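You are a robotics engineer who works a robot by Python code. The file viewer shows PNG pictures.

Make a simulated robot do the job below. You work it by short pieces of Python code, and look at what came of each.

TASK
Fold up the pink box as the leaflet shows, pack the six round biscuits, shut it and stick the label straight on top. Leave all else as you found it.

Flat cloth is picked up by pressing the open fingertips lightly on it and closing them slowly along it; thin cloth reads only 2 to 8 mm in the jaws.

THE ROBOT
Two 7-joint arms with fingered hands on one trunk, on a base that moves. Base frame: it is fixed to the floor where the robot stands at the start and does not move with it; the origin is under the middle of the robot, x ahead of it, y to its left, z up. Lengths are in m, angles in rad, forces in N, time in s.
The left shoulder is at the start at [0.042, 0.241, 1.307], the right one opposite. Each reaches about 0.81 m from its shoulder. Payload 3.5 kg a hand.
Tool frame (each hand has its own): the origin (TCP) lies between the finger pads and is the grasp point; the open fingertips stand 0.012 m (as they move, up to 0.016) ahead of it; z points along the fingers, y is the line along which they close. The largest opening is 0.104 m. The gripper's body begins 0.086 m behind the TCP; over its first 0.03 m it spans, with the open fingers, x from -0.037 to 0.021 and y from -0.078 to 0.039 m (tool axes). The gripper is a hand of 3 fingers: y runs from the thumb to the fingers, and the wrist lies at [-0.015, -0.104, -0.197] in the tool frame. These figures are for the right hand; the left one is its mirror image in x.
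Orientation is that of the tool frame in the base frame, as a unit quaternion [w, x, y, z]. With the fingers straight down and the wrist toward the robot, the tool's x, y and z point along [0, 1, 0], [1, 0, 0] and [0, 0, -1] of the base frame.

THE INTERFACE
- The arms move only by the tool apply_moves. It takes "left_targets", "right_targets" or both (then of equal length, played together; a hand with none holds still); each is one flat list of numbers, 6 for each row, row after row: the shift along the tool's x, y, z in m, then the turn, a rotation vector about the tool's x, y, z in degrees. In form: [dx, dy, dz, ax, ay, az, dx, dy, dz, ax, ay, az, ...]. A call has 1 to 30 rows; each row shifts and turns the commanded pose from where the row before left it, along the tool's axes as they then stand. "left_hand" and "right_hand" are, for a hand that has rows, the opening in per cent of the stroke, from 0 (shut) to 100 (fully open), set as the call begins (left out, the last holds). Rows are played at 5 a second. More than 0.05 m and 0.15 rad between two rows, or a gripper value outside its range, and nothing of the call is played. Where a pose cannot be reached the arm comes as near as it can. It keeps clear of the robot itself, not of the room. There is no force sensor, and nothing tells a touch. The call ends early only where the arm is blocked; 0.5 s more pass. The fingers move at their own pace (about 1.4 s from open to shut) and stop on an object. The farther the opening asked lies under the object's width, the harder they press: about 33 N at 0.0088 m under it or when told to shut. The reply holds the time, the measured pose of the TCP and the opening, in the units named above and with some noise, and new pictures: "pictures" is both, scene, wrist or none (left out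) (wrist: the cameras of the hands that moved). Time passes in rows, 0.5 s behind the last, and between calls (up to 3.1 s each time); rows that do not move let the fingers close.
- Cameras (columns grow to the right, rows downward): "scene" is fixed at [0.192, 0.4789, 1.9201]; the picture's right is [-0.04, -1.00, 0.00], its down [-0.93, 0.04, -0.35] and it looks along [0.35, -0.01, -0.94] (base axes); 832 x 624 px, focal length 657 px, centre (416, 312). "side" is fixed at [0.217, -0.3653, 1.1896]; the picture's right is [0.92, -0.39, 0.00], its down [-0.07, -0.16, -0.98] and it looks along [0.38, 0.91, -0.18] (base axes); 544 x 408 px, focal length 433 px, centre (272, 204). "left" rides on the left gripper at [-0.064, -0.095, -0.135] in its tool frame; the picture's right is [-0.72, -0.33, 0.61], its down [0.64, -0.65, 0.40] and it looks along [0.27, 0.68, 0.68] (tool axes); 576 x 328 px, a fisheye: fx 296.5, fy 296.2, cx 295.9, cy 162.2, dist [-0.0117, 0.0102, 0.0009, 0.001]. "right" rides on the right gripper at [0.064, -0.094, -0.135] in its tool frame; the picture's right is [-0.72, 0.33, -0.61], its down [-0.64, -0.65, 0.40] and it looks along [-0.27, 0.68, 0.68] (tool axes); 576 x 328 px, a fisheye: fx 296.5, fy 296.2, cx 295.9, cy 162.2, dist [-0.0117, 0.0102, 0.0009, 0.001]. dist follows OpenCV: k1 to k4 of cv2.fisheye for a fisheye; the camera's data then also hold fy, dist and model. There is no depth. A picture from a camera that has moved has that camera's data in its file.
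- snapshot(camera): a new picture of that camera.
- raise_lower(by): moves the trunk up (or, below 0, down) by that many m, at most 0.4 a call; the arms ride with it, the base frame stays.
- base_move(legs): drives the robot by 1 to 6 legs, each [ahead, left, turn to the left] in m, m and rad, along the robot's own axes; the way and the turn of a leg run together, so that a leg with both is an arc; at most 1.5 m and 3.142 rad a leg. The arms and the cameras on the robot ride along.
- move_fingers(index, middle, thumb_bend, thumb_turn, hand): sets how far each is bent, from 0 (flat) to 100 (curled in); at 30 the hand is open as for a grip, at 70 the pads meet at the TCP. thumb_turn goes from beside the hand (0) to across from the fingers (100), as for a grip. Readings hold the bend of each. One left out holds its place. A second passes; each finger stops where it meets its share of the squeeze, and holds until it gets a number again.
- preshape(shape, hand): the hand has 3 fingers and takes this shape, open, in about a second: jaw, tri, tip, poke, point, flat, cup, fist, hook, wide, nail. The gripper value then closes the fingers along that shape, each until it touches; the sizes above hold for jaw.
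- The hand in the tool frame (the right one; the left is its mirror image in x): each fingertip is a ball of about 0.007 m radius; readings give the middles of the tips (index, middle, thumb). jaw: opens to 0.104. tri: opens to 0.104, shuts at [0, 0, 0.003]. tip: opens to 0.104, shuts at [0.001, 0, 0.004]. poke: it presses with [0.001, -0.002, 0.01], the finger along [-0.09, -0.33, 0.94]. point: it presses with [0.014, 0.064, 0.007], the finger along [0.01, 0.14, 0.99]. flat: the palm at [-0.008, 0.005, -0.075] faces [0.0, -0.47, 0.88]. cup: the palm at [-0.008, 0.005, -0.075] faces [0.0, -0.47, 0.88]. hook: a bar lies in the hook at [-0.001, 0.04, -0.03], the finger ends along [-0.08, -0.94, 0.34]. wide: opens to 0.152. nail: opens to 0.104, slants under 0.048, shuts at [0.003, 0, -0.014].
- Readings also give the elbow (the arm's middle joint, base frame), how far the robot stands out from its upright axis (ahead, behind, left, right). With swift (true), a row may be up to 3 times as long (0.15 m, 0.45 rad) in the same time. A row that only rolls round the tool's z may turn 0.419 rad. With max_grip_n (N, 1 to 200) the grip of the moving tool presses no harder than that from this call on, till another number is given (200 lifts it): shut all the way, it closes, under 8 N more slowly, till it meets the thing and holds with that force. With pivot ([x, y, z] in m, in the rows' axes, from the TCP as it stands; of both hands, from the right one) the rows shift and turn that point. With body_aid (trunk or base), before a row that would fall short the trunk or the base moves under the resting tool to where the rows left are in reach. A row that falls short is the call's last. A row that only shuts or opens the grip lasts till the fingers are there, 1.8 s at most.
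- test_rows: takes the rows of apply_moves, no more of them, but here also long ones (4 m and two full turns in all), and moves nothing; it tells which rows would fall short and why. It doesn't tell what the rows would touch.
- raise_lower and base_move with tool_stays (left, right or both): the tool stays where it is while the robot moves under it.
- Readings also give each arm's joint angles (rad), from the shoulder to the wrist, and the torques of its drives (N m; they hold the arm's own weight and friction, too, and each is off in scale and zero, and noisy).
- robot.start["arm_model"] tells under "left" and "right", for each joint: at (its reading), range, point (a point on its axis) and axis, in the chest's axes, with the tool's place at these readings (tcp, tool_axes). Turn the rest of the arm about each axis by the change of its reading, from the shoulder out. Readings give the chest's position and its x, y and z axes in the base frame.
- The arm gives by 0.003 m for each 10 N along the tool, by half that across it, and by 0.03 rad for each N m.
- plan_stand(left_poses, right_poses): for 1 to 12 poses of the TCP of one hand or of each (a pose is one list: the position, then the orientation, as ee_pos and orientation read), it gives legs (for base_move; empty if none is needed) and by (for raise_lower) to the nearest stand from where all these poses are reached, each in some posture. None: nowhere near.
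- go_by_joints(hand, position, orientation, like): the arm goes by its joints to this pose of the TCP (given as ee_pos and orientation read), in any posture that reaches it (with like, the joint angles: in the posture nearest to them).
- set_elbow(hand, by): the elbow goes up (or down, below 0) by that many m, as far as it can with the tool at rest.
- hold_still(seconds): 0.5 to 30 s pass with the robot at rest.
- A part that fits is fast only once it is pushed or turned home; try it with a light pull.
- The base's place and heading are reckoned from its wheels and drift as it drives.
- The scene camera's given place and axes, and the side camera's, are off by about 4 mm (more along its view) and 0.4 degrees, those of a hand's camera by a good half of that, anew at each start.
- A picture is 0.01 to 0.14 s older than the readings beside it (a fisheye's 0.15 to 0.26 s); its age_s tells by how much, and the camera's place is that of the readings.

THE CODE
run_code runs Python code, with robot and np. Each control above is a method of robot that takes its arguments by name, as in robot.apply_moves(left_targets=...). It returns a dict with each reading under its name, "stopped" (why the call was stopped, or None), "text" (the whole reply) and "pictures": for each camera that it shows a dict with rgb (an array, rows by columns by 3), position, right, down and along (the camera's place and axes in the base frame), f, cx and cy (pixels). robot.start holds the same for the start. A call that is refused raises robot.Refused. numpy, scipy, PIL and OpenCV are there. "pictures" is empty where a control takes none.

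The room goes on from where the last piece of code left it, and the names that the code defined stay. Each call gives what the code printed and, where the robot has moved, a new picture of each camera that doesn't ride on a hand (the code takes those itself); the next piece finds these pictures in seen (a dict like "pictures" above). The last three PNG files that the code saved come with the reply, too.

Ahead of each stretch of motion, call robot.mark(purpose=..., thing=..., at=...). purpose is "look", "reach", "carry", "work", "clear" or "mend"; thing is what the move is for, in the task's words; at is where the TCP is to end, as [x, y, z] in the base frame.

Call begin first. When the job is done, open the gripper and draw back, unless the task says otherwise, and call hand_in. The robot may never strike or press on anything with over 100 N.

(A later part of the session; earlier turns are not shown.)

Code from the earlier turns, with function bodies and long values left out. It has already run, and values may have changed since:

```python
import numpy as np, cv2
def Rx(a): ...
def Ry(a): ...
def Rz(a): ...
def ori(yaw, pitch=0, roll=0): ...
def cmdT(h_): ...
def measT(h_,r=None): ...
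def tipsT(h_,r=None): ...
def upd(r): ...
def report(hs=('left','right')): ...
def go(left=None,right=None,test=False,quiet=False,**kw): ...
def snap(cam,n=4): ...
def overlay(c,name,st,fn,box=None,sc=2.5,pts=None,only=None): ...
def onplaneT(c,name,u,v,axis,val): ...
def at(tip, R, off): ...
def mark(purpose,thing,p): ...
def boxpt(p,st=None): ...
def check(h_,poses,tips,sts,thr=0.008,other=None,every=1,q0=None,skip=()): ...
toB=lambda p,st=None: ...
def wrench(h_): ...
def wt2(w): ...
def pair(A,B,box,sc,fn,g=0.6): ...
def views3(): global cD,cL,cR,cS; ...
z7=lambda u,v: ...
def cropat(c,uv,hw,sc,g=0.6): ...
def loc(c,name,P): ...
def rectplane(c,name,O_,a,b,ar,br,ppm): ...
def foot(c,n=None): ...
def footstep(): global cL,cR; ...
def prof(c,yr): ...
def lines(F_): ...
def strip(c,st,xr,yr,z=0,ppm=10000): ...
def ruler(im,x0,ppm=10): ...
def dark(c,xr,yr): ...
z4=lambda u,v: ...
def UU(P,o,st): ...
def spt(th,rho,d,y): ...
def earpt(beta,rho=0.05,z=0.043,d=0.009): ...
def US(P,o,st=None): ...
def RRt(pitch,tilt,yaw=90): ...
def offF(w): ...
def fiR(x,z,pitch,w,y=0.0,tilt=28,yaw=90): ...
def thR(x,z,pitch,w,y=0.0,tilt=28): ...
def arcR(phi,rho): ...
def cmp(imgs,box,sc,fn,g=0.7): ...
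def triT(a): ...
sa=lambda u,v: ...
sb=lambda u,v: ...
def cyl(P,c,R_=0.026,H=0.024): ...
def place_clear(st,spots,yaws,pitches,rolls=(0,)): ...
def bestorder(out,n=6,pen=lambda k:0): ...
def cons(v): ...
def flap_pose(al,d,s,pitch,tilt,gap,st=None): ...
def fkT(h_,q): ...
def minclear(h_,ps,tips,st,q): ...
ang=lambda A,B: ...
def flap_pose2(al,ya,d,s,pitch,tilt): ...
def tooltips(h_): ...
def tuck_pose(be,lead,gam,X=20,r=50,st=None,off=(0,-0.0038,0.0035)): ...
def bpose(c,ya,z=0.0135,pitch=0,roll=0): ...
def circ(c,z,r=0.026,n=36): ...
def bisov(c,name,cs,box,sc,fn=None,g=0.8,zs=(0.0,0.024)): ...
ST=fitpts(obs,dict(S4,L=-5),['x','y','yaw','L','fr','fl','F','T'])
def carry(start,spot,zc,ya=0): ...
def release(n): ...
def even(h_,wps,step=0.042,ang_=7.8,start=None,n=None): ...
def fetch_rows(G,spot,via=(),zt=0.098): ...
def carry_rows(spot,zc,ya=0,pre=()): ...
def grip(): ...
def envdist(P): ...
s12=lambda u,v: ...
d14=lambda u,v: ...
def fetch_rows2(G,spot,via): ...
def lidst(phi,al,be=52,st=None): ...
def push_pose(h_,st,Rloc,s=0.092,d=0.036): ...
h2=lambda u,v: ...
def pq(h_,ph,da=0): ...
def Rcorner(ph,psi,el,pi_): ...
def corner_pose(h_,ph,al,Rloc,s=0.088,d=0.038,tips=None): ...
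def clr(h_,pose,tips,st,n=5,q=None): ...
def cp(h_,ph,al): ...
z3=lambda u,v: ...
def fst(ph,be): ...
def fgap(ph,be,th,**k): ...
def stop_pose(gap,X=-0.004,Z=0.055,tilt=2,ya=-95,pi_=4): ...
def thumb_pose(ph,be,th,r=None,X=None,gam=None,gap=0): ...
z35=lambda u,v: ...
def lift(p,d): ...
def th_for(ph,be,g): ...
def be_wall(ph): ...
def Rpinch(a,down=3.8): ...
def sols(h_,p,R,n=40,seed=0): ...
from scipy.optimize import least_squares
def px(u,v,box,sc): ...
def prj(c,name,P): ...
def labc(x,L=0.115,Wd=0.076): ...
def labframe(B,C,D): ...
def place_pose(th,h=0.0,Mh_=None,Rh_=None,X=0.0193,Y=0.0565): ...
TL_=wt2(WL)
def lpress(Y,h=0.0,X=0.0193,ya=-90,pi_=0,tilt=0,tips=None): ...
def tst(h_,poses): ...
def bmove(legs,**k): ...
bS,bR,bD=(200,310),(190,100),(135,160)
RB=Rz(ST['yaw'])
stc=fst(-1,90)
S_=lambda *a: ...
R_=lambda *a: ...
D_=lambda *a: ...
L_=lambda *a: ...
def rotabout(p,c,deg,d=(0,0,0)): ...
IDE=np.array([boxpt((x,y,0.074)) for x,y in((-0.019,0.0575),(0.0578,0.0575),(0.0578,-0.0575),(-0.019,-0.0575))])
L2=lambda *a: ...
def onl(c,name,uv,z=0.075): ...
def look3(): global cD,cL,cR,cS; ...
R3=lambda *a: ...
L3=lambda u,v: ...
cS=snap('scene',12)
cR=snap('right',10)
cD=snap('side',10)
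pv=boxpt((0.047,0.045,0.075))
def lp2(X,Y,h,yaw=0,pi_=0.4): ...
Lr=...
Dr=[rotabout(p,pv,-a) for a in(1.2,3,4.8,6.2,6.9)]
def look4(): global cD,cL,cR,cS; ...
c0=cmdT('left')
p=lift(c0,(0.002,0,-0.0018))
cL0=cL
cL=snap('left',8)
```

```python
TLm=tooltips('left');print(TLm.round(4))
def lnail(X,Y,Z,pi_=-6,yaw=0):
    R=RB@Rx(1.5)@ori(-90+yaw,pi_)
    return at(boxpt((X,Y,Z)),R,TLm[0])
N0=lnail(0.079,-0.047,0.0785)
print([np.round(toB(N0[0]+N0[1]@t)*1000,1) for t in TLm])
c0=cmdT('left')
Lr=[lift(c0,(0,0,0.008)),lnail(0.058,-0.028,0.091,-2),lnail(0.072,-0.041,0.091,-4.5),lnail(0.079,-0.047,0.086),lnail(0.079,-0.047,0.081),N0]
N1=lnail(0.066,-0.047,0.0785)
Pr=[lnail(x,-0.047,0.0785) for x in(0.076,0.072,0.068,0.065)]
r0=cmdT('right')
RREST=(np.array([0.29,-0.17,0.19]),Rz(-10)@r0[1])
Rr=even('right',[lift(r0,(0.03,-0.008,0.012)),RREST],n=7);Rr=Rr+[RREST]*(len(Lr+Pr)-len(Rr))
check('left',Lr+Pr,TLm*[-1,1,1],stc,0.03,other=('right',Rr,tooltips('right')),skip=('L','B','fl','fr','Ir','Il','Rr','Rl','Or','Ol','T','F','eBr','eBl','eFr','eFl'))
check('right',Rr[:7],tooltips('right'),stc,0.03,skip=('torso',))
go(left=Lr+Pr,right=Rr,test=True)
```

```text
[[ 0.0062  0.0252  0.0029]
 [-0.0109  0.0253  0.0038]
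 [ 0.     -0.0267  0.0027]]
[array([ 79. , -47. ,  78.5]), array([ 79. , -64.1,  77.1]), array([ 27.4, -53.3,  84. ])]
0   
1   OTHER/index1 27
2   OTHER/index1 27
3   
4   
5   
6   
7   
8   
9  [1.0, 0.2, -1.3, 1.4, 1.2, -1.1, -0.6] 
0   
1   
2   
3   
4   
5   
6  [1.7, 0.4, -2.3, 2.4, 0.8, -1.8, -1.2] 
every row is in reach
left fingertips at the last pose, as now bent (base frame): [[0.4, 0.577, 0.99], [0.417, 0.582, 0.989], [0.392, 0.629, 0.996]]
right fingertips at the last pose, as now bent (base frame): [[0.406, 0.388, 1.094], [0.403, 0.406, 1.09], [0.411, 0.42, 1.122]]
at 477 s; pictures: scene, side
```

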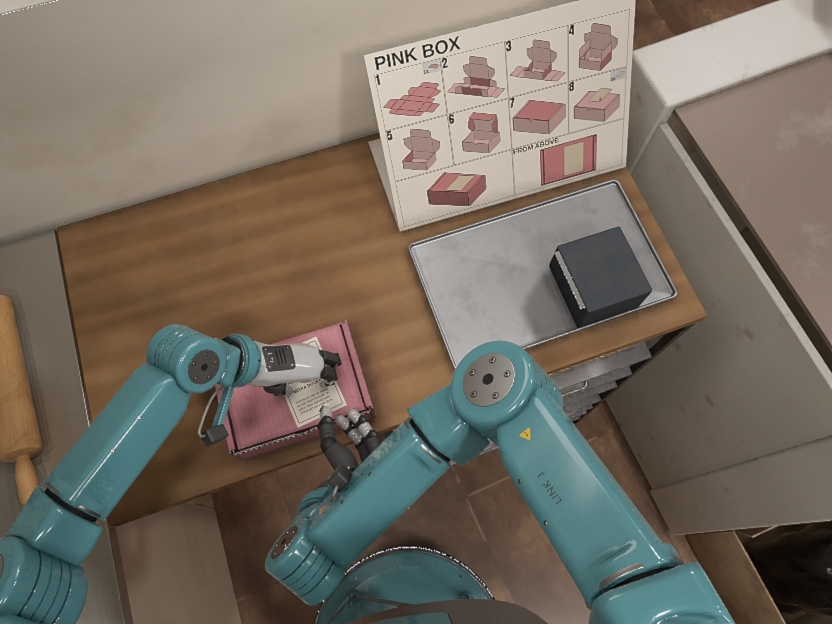

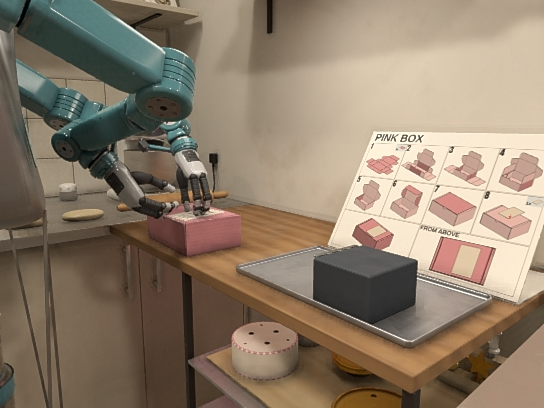

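```python
TLa=TLm*[-1,1,1]
def lnail(X,Y,Z,pi_=-6,yaw=0,tl=5):
    R=RB@Rx(tl)@ori(-90+yaw,pi_)
    return at(boxpt((X,Y,Z)),R,TLa[0])
N0=lnail(0.079,-0.046,0.0785)
print([np.round(toB(N0[0]+N0[1]@t)*1000,1) for t in TLa])
Lr=[lift(c0,(0,0,0.008)),lnail(0.058,-0.028,0.091,-2,tl=1.5),lnail(0.072,-0.041,0.091,-4.5,tl=3.5),lnail(0.079,-0.046,0.086),lnail(0.079,-0.046,0.081),N0]
Pr=[lnail(x,-0.046,0.0785) for x in(0.076,0.072,0.068,0.064)]
check('left',Lr+Pr,TLm,stc,0.02,other=('right',Rr,tooltips('right')),skip=('L','B','fl','fr','Ir','Il','Rr','Rl','Or','Ol','T','F','eBr','eBl','eFr','eFl'))
mark('mend','label: push it straight by its edge',Pr[-1][0])
go(left=Lr+Pr,right=Rr)
print(wrench('left')[0],[np.round(toB(t)*1000,1) for t in tipsT('left')])
look4()
cmp([cD['rgb']],(155,190,245,235),14,'c.png',g=1.0)
```

```text
[array([ 79. , -46. ,  78.5]), array([ 79. , -28.9,  79.1]), array([ 27.4, -40.3,  84.6])]
0   
1   
2   
3   
4   
5   
6   
7   
8   
9  [1.0, 0.2, -1.3, 1.4, 1.2, -1.1, -0.6] 
left tcp [  97.8 -105.1   86. ] err [ 1.7 -1.2  1.5] rot [-0.1 -0.3  0. ] w 0.0375 wide [55.0, 56.0, 56.0, 100.0]
   tips [[123.9, -110.4, 79.1], [122.8, -94.1, 80.7], [71.3, -104.3, 85.6]] q [1.05, 0.26, -1.37, 1.43, 1.24, -1.02, -0.55] elb [-227.0, -251.0, 315.0]
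right tcp [ 291.1 -169.4  189.3] err [ 1.1  0.6 -0.7] rot [-0.1  0.1  0.4] w 0.0276 fingers [64.0, 70.0, 55.0, 100.0]
   tips [[305.8, -169.8, 181.1], [287.3, -169.2, 176.4], [276.1, -157.3, 208.2]] q [1.56, 0.47, -2.2, 2.4, 0.75, -1.93, -1.38] elb [422.0, -230.0, 441.0]
[-1.9 -0.1 -1.5] [array([ 67.2, -46.4,  79.1]), array([ 65.8, -30. ,  80.7]), array([ 14.4, -41.2,  85.6])]
at 479 s; pictures: scene, side, a.png, b.png, c.png
```

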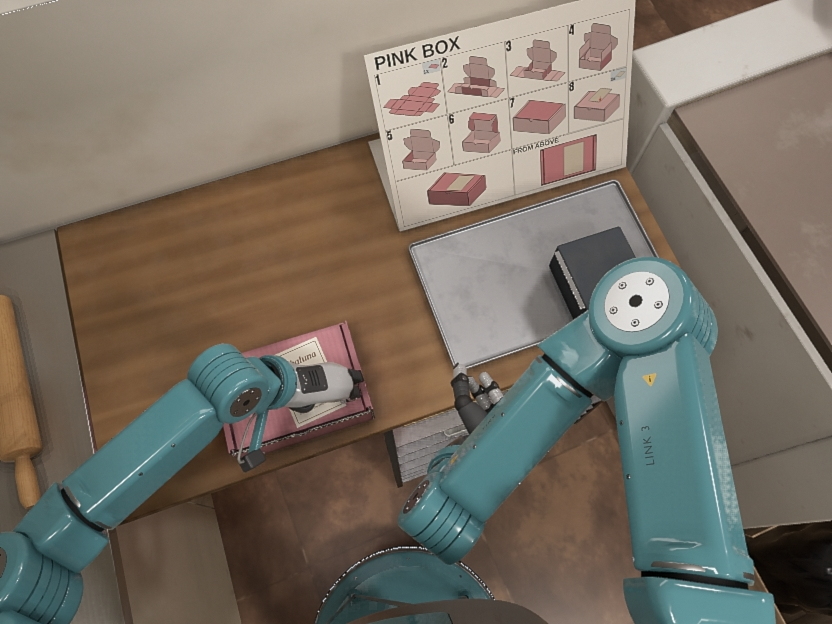

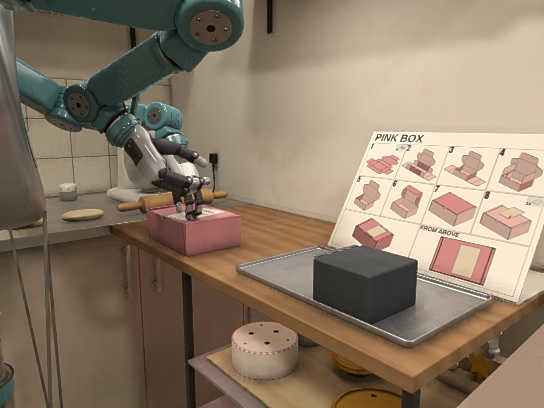

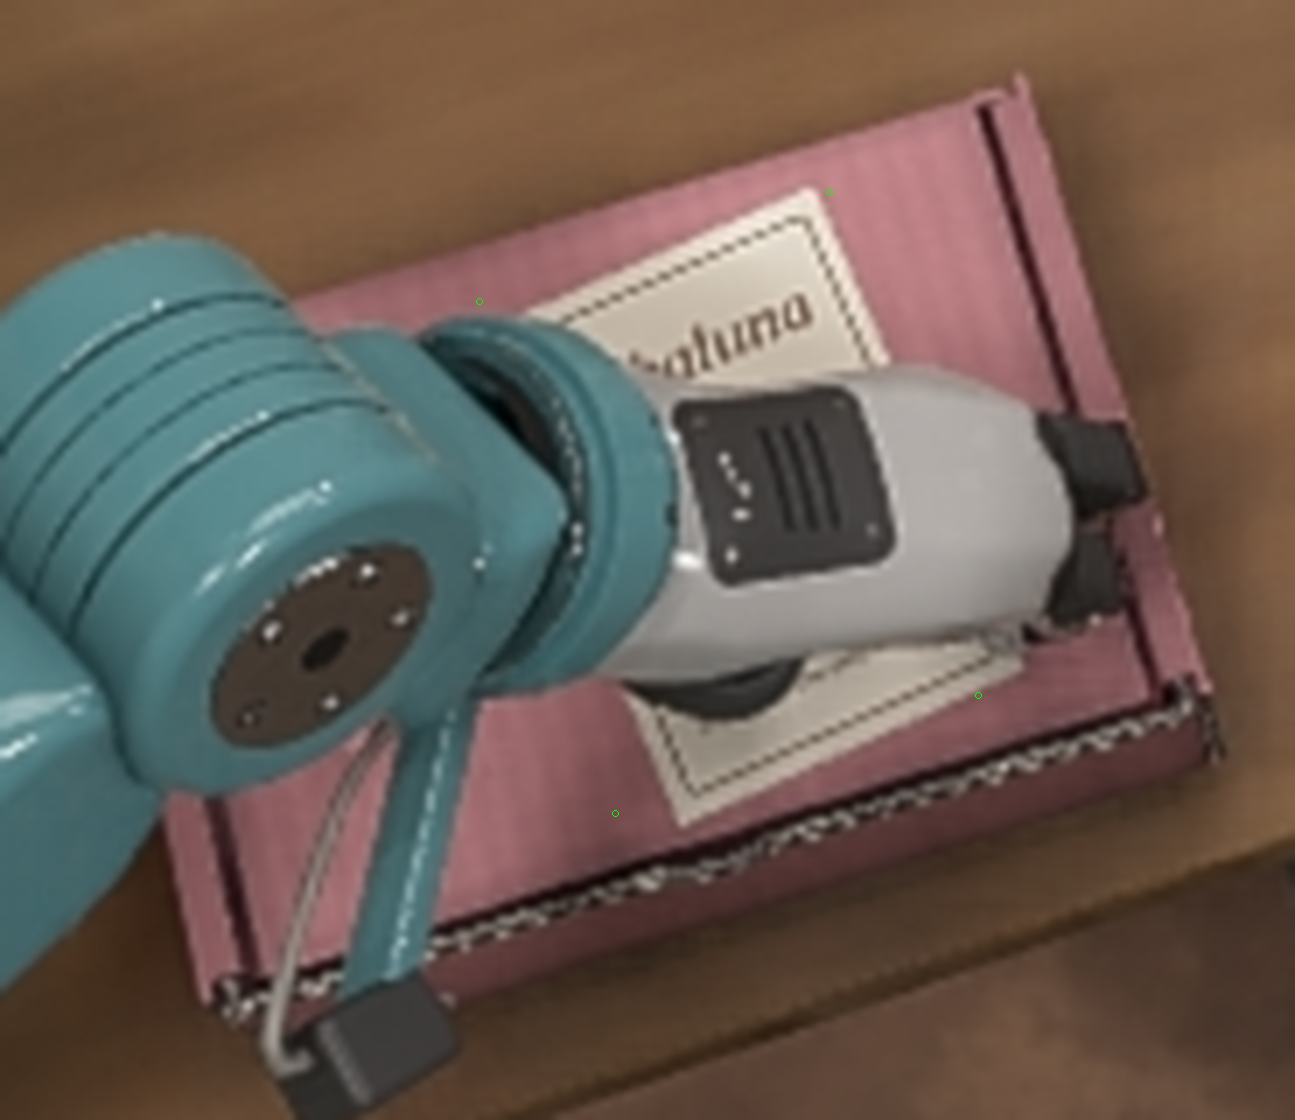

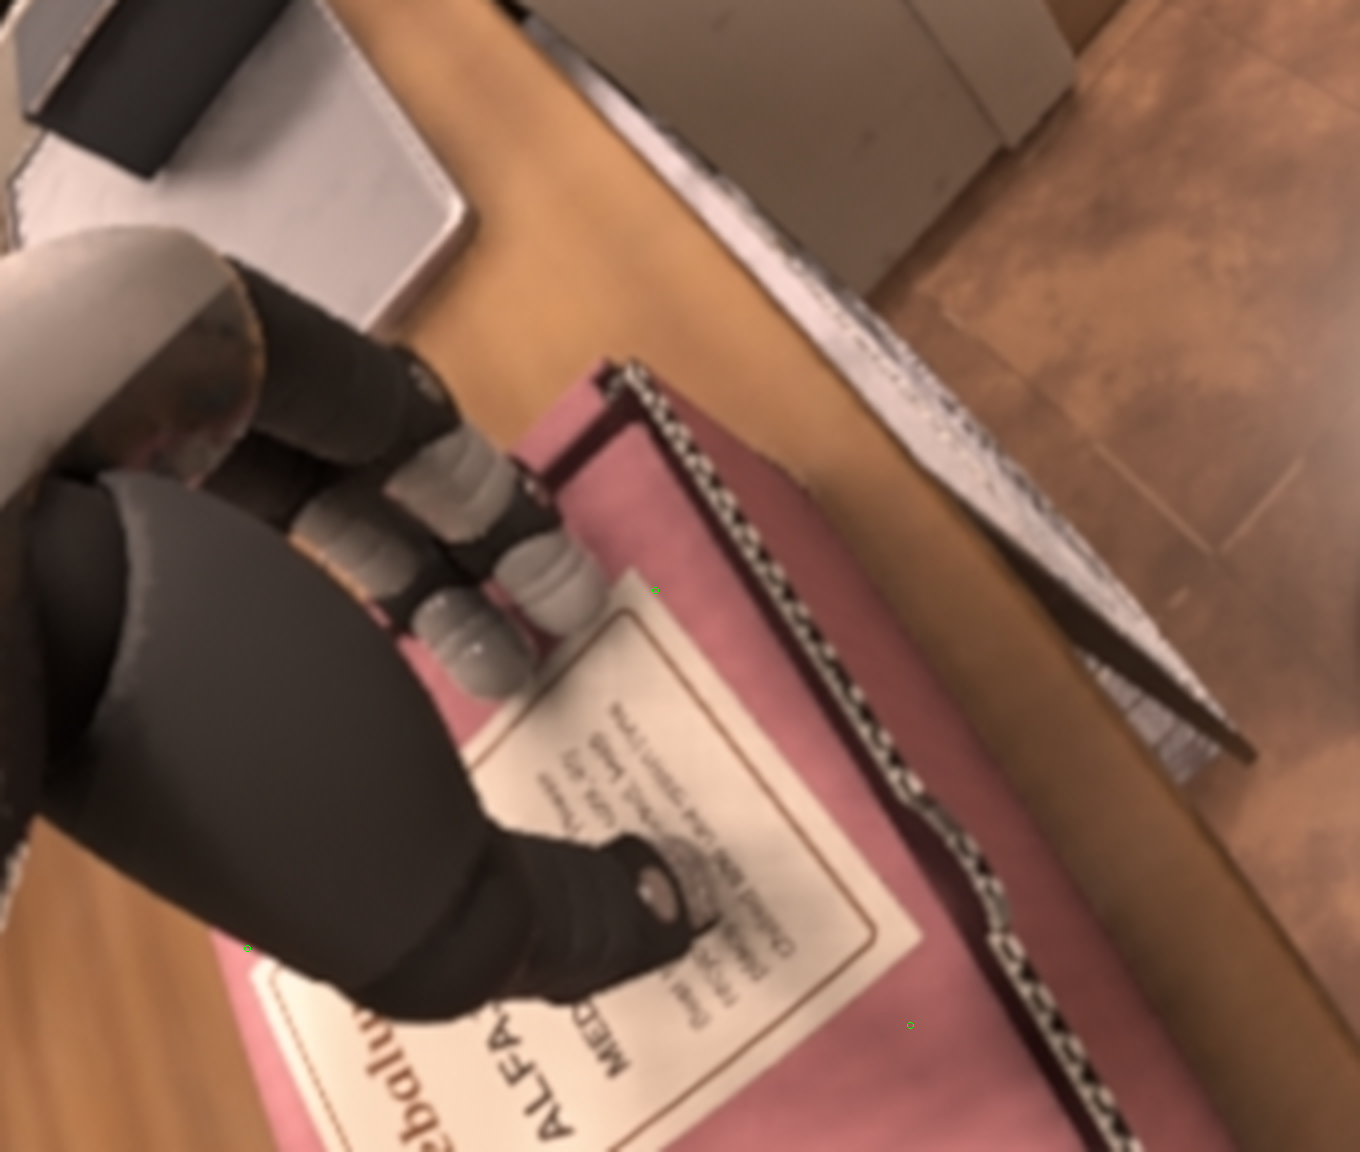

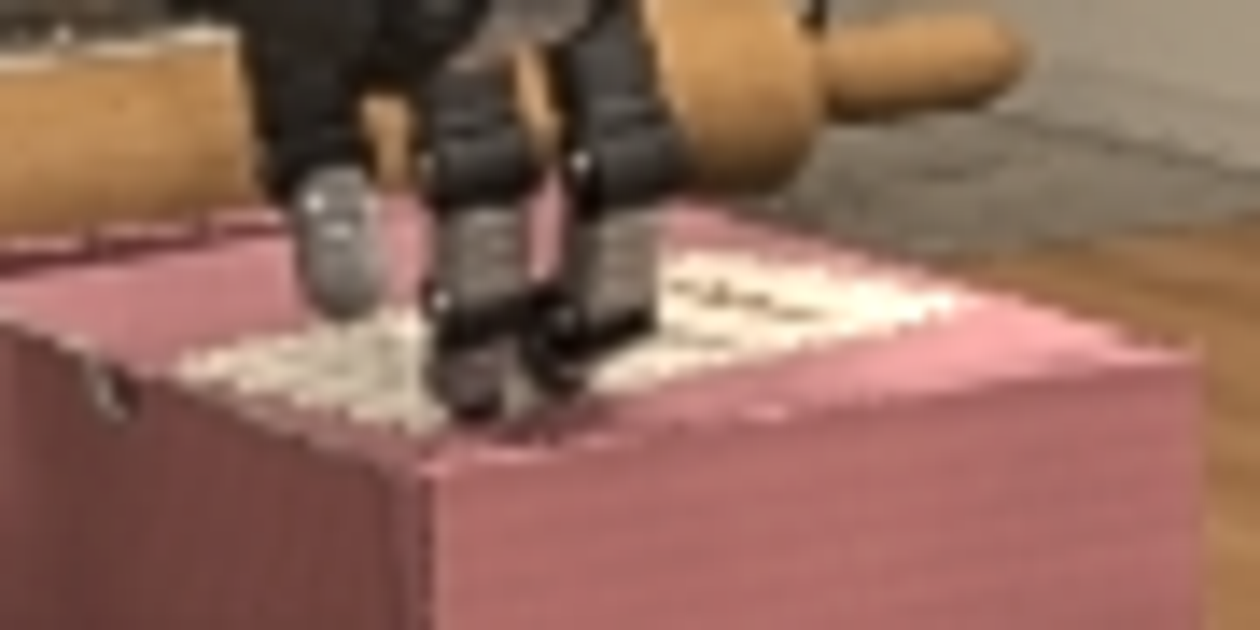

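```python
cSa=cS;cLa=cL
Pr=[lnail(x,-0.046,0.0785) for x in(0.062,0.060,0.058)]
mark('mend','label: push it straight by its edge',Pr[-1][0])
go(left=Pr)
print(wrench('left')[0],[np.round(toB(t)*1000,1) for t in tipsT('left')])
look4()
cmp([cLa['rgb'],cL['rgb']],(260,130,380,250),6,'c.png',g=1.0)
```

```text
left tcp [  92.2 -103.5   85.8] err [2.  0.3 1.3] rot [-0.1 -0.4 -0.1] w 0.0354 wide [55.0, 56.0, 56.0, 100.0]
   tips [[117.2, -107.4, 79.2], [117.2, -92.5, 80.5], [65.6, -102.6, 85.3]] q [1.05, 0.28, -1.37, 1.44, 1.24, -1.02, -0.56] elb [-232.0, -249.0, 318.0]
[-3.9  0.1 -2.4] [array([ 60.4, -43.5,  79.2]), array([ 60.1, -28.6,  80.5]), array([  8.7, -39.6,  85.3])]
at 480 s; pictures: scene, side, a.png, b.png, c.png
```

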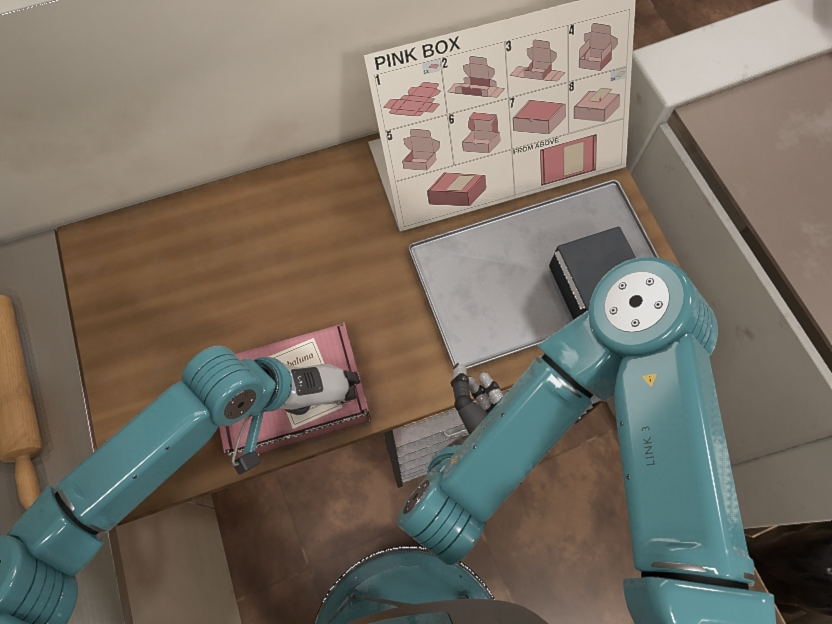

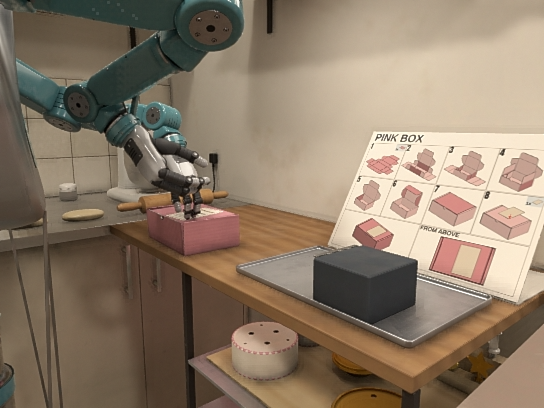

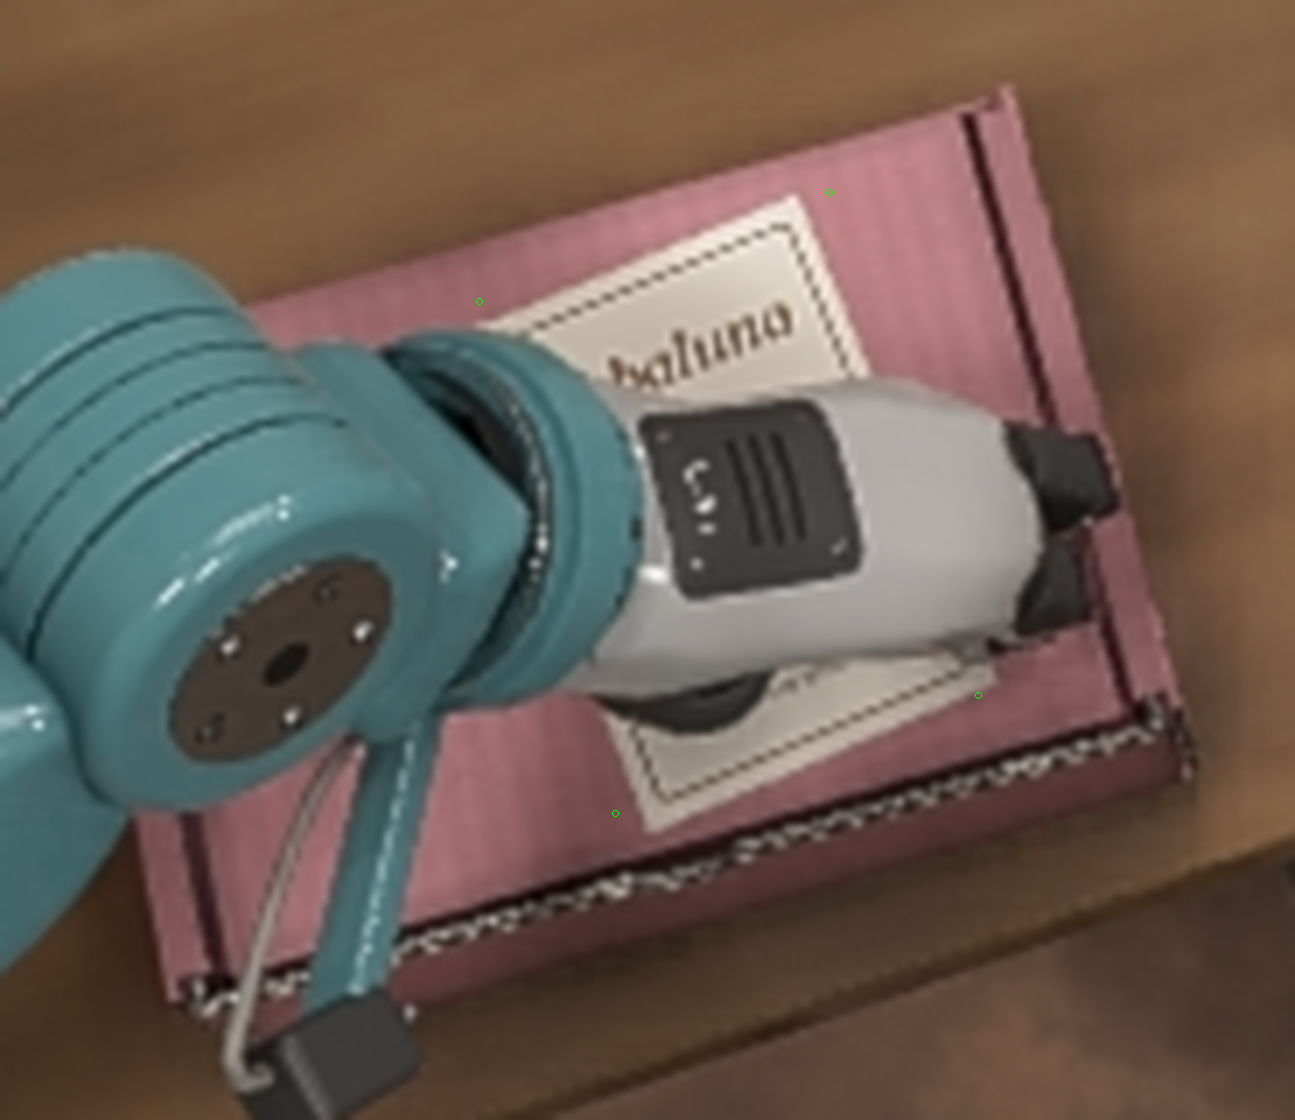

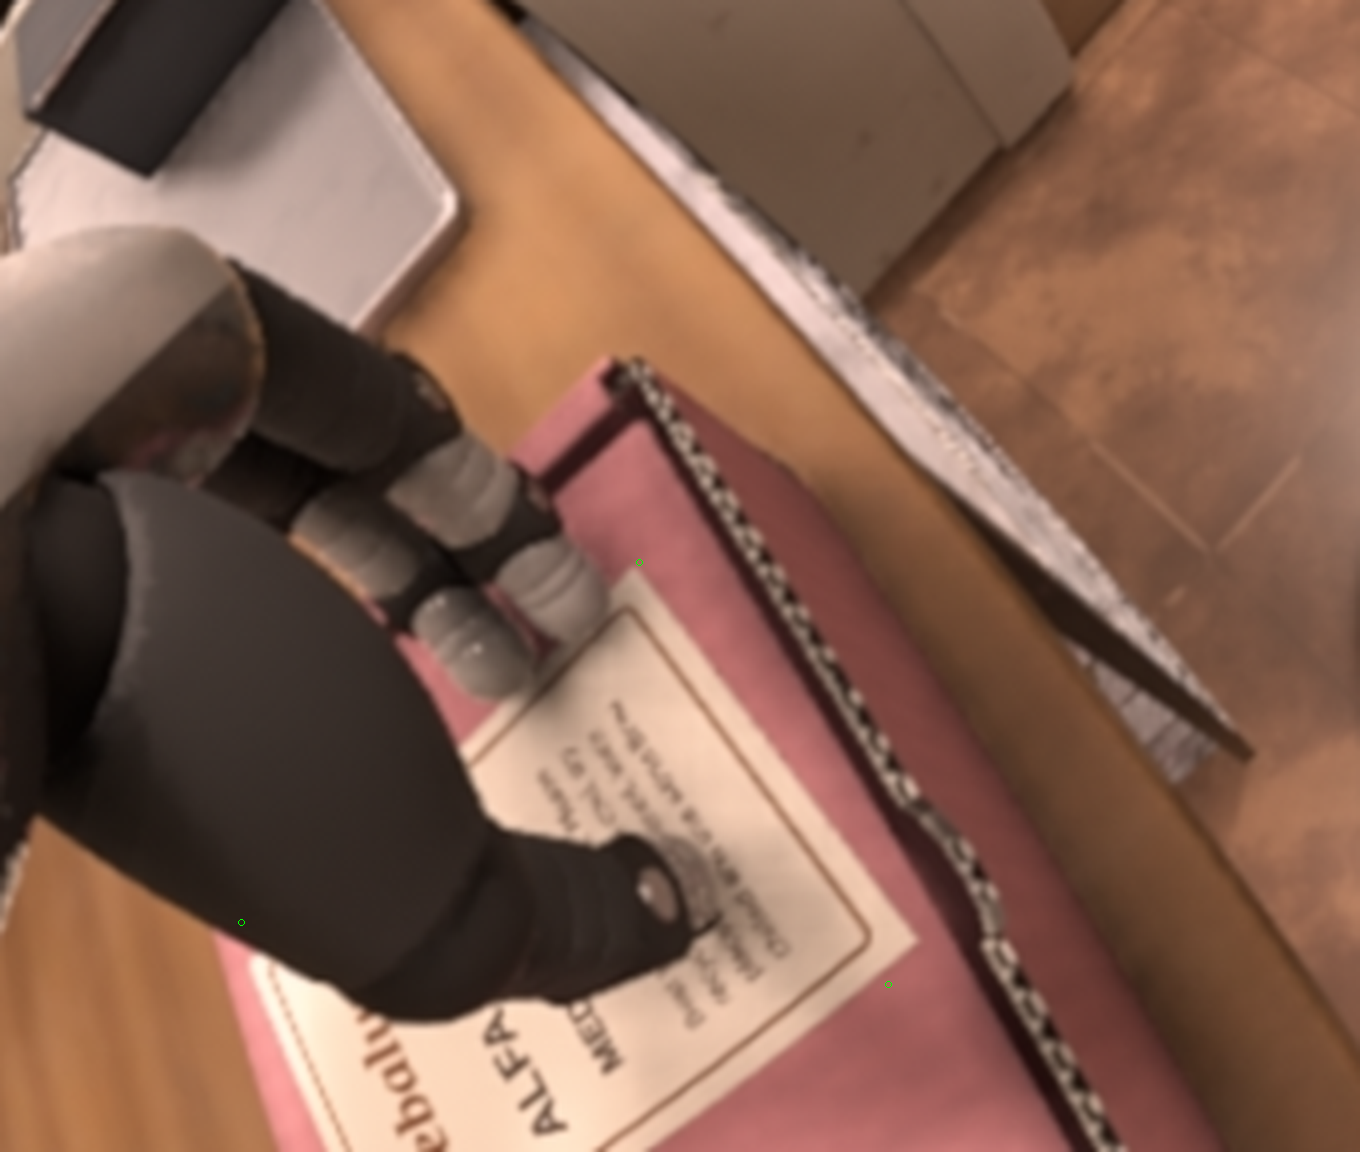

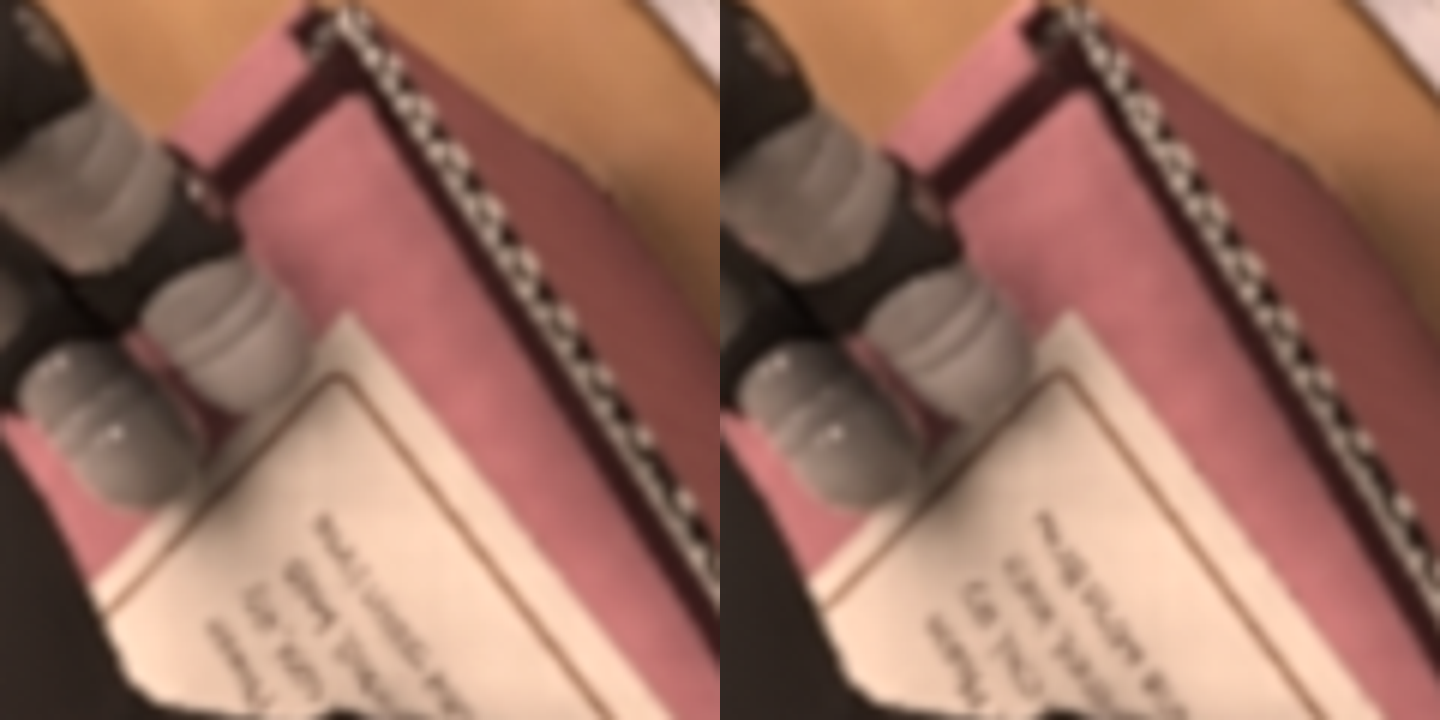

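```python
def relid(pts):
    P=np.array([onplaneT(cS,'scene',*px(*uv,bS,7),2,z)[:2] for uv,z,_ in pts]);Q=np.array([q for _,_,q in pts])/1000
    f=least_squares(lambda x:((Q@Rz(x[2])[:2,:2].T+x[:2])-P).ravel()*1000,[0.05,-0.06,0]);return f.x,f.fun.round(1)
cmp([cS['rgb']],(200,310,385,470),7,'a.png',g=1)
x,res=relid([((961,118),0.074,(93.6,66.9)),((1128,707),0.072,(93.9,-66.9)),((231,978),0.072,(-93.9,-66.9))]);print(x,res)
ST['x'],ST['y'],ST['yaw']=x[0]*1000,x[1]*1000,x[2];RB=Rz(ST['yaw']);stc=fst(-1,90)
print('B',onl(*S_(795,195)),'A',onl(*S_(997,680),0.073),'D',onl(*S_(649,833),0.073),'far',onl(*S_(478,327)))
print([np.round(toB(t)*1000,1) for t in tipsT('left')])
for w in(0.104,0.115,0.125,0.14): print(w,wt2(w)[2])
```

```text
[ 0.0517 -0.0627 -2.3564] [ 0.  -0.   0.1  0.  -0.1  0. ]
B [55.3, 60.1, 75.0] A [69.5, -53.8, 73.0] D [-6.3, -63.4, 73.0] far [-15.9, 51.3, 75.0]
[array([ 67.2, -41.9,  79.2]), array([ 66.6, -27.1,  80.5]), array([ 15.5, -39.3,  85.3])]
0.104 [ 0.    -0.059  0.002]
0.115 [-0.0002 -0.0645  0.0002]
0.125 [-0.0004 -0.0695 -0.0022]
0.14 [-0.0008 -0.077  -0.0073]
at 480 s; pictures: a.png
```

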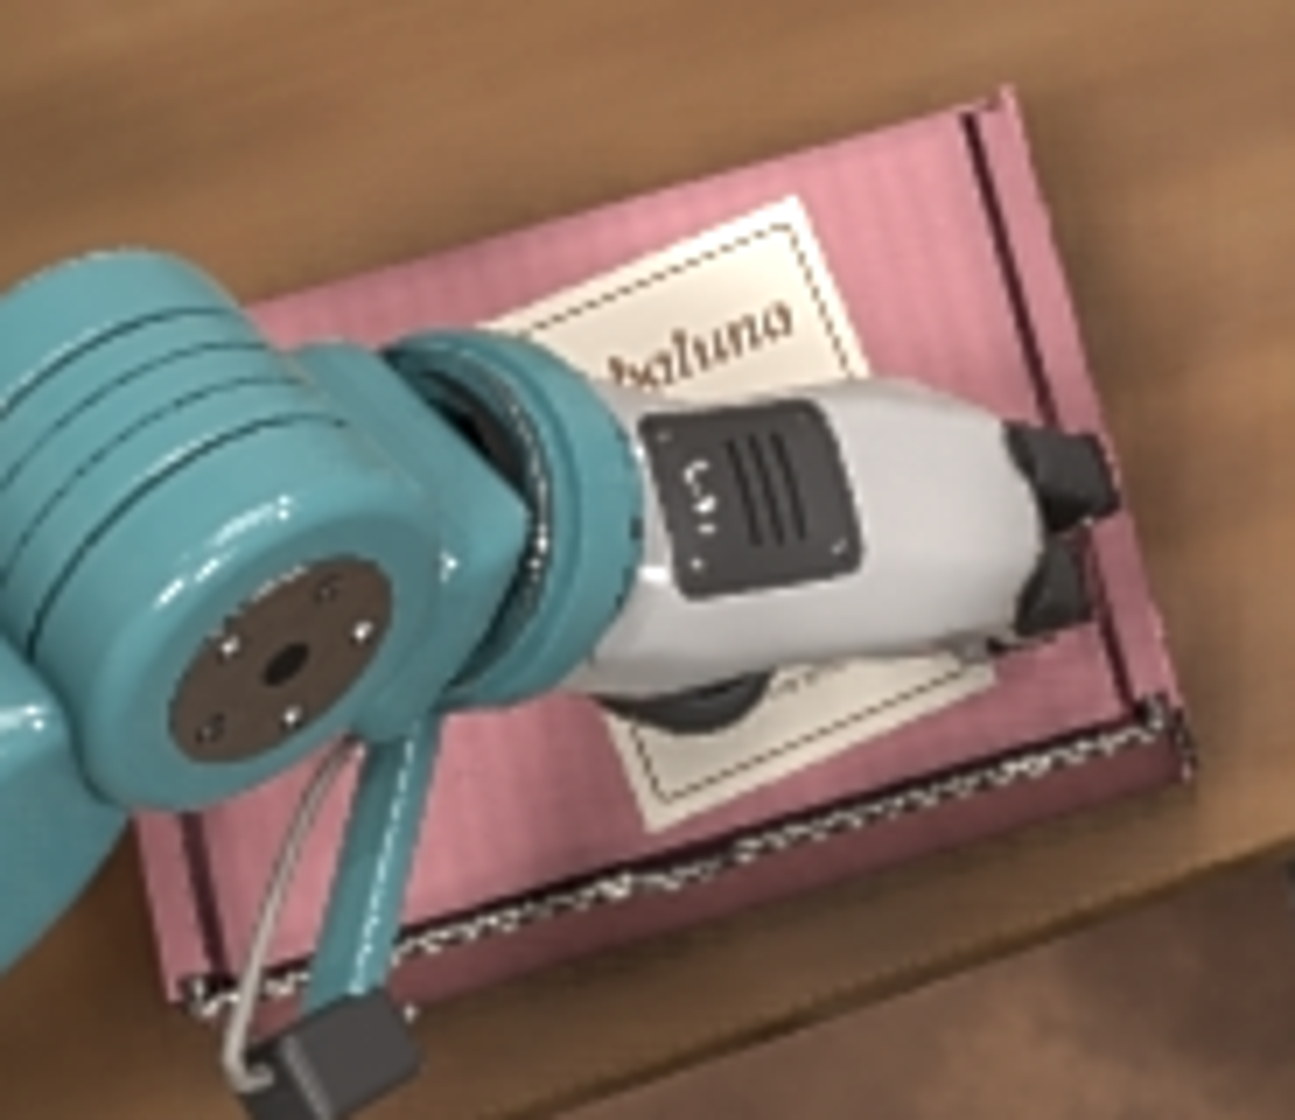

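```python
mark('mend','label: brace the thumb on the lid and push the label straight',cmdT('left')[0])
upd(robot.move_fingers(hand='left',thumb_bend=24));report(('left',))
TLm=tooltips('left');TLa=TLm*[-1,1,1];print(TLm.round(4),[np.round(toB(t)*1000,1) for t in tipsT('left')],wrench('left')[0])
c0=cmdT('left');idx=c0[0]+c0[1]@TLa[0];print('cmd index',np.round(toB(idx)*1000,1))
for a in(6,8,10):
    Rr_=RB@Ry(-a)@RB.T;p=(idx+Rr_@(c0[0]-idx)+np.array([0.001,0,-0.0012]),Rr_@c0[1])
    print(a,[np.round(toB(p[0]+p[1]@t)*1000,1) for t in TLa])
```

```text
left tcp [  91.9 -103.3   85.9] err [1.8 0.5 1.4] rot [-0.1 -0.4 -0.1] w 0.0682 fingers [55.0, 56.0, 34.0, 100.0]
   tips [[116.0, -109.0, 78.6], [116.9, -92.4, 80.6], [35.9, -97.3, 89.7]] q [1.05, 0.28, -1.37, 1.44, 1.25, -1.02, -0.56] elb [-232.0, -253.0, 317.0]
[[ 0.0059  0.0248  0.0044]
 [-0.0109  0.0253  0.0038]
 [-0.0052 -0.0562  0.0021]] [array([ 66.2, -43.6,  78.6]), array([ 66.3, -26.9,  80.6]), array([-14.4, -35.2,  89.7])] [-3.1  0.4 -3.4]
cmd index [ 64.4 -44.1  77.1]
6 [array([ 65.4, -44.1,  75.9]), array([ 65.3, -27.4,  77.9]), array([-15.9, -35.8,  79.1])]
8 [array([ 65.4, -44.1,  75.9]), array([ 65.3, -27.4,  77.9]), array([-16. , -35.8,  76.2])]
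10 [array([ 65.4, -44.1,  75.9]), array([ 65.2, -27.4,  77.9]), array([-16. , -35.8,  73.4])]
at 482 s; pictures: scene, side
```

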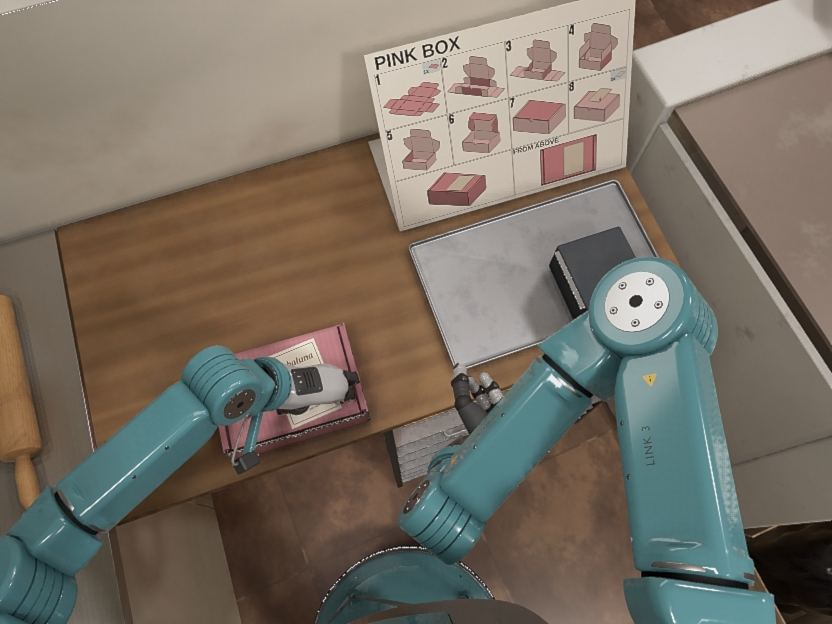

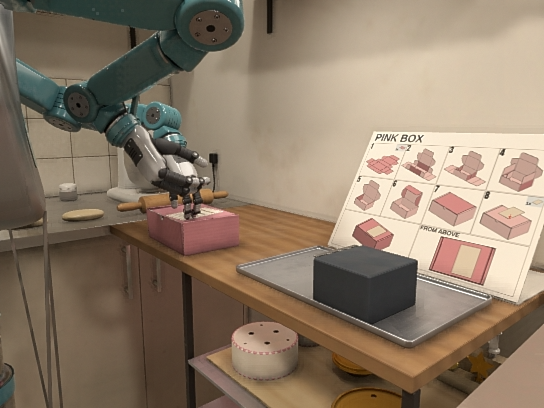

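```python
def tipl(a,d): 
    Rr_=RB@Ry(-a)@RB.T;return (idx+Rr_@(c0[0]-idx)+np.array(d),Rr_@c0[1])
go(left=[tipl(1.5,(0,0,0)),tipl(4,(0.0003,0,-0.0003)),tipl(7,(0.0007,0,-0.0008)),tipl(10,(0.001,0,-0.0015))],max_grip_n=24)
print(tooltips('left').round(4),[np.round(toB(t)*1000,1) for t in tipsT('left')],wrench('left')[0])
IDE=np.array([boxpt((x,y,0.074)) for x,y in((-0.019,0.0575),(0.0578,0.0575),(0.0578,-0.0575),(-0.019,-0.0575))])
look4();cLa=cL;cSa=cS
cmp([cD['rgb']],(155,190,245,235),14,'c.png',g=1.0)
```

```text
left tcp [  90.8 -104.    81. ] err [ 0.6 -0.3  2.3] rot [ 0.1 -0.  -0.2] w 0.0728 fingers [57.0, 56.0, 33.0, 100.0]
   tips [[115.1, -109.9, 78.1], [116.4, -93.1, 79.9], [27.9, -97.6, 77.0]] q [0.96, 0.35, -1.29, 1.45, 1.35, -0.89, -0.72] elb [-250.0, -268.0, 296.0]
[[ 0.006   0.0241  0.0041]
 [-0.0109  0.0253  0.0038]
 [-0.0057 -0.0631  0.    ]] [array([ 65.3, -44.6,  78.1]), array([ 65.9, -27.7,  79.9]), array([-22.3, -35.8,  77. ])] [-2.1  1.  -4.9]
at 483 s; pictures: scene, side, a.png, b.png, c.png
```

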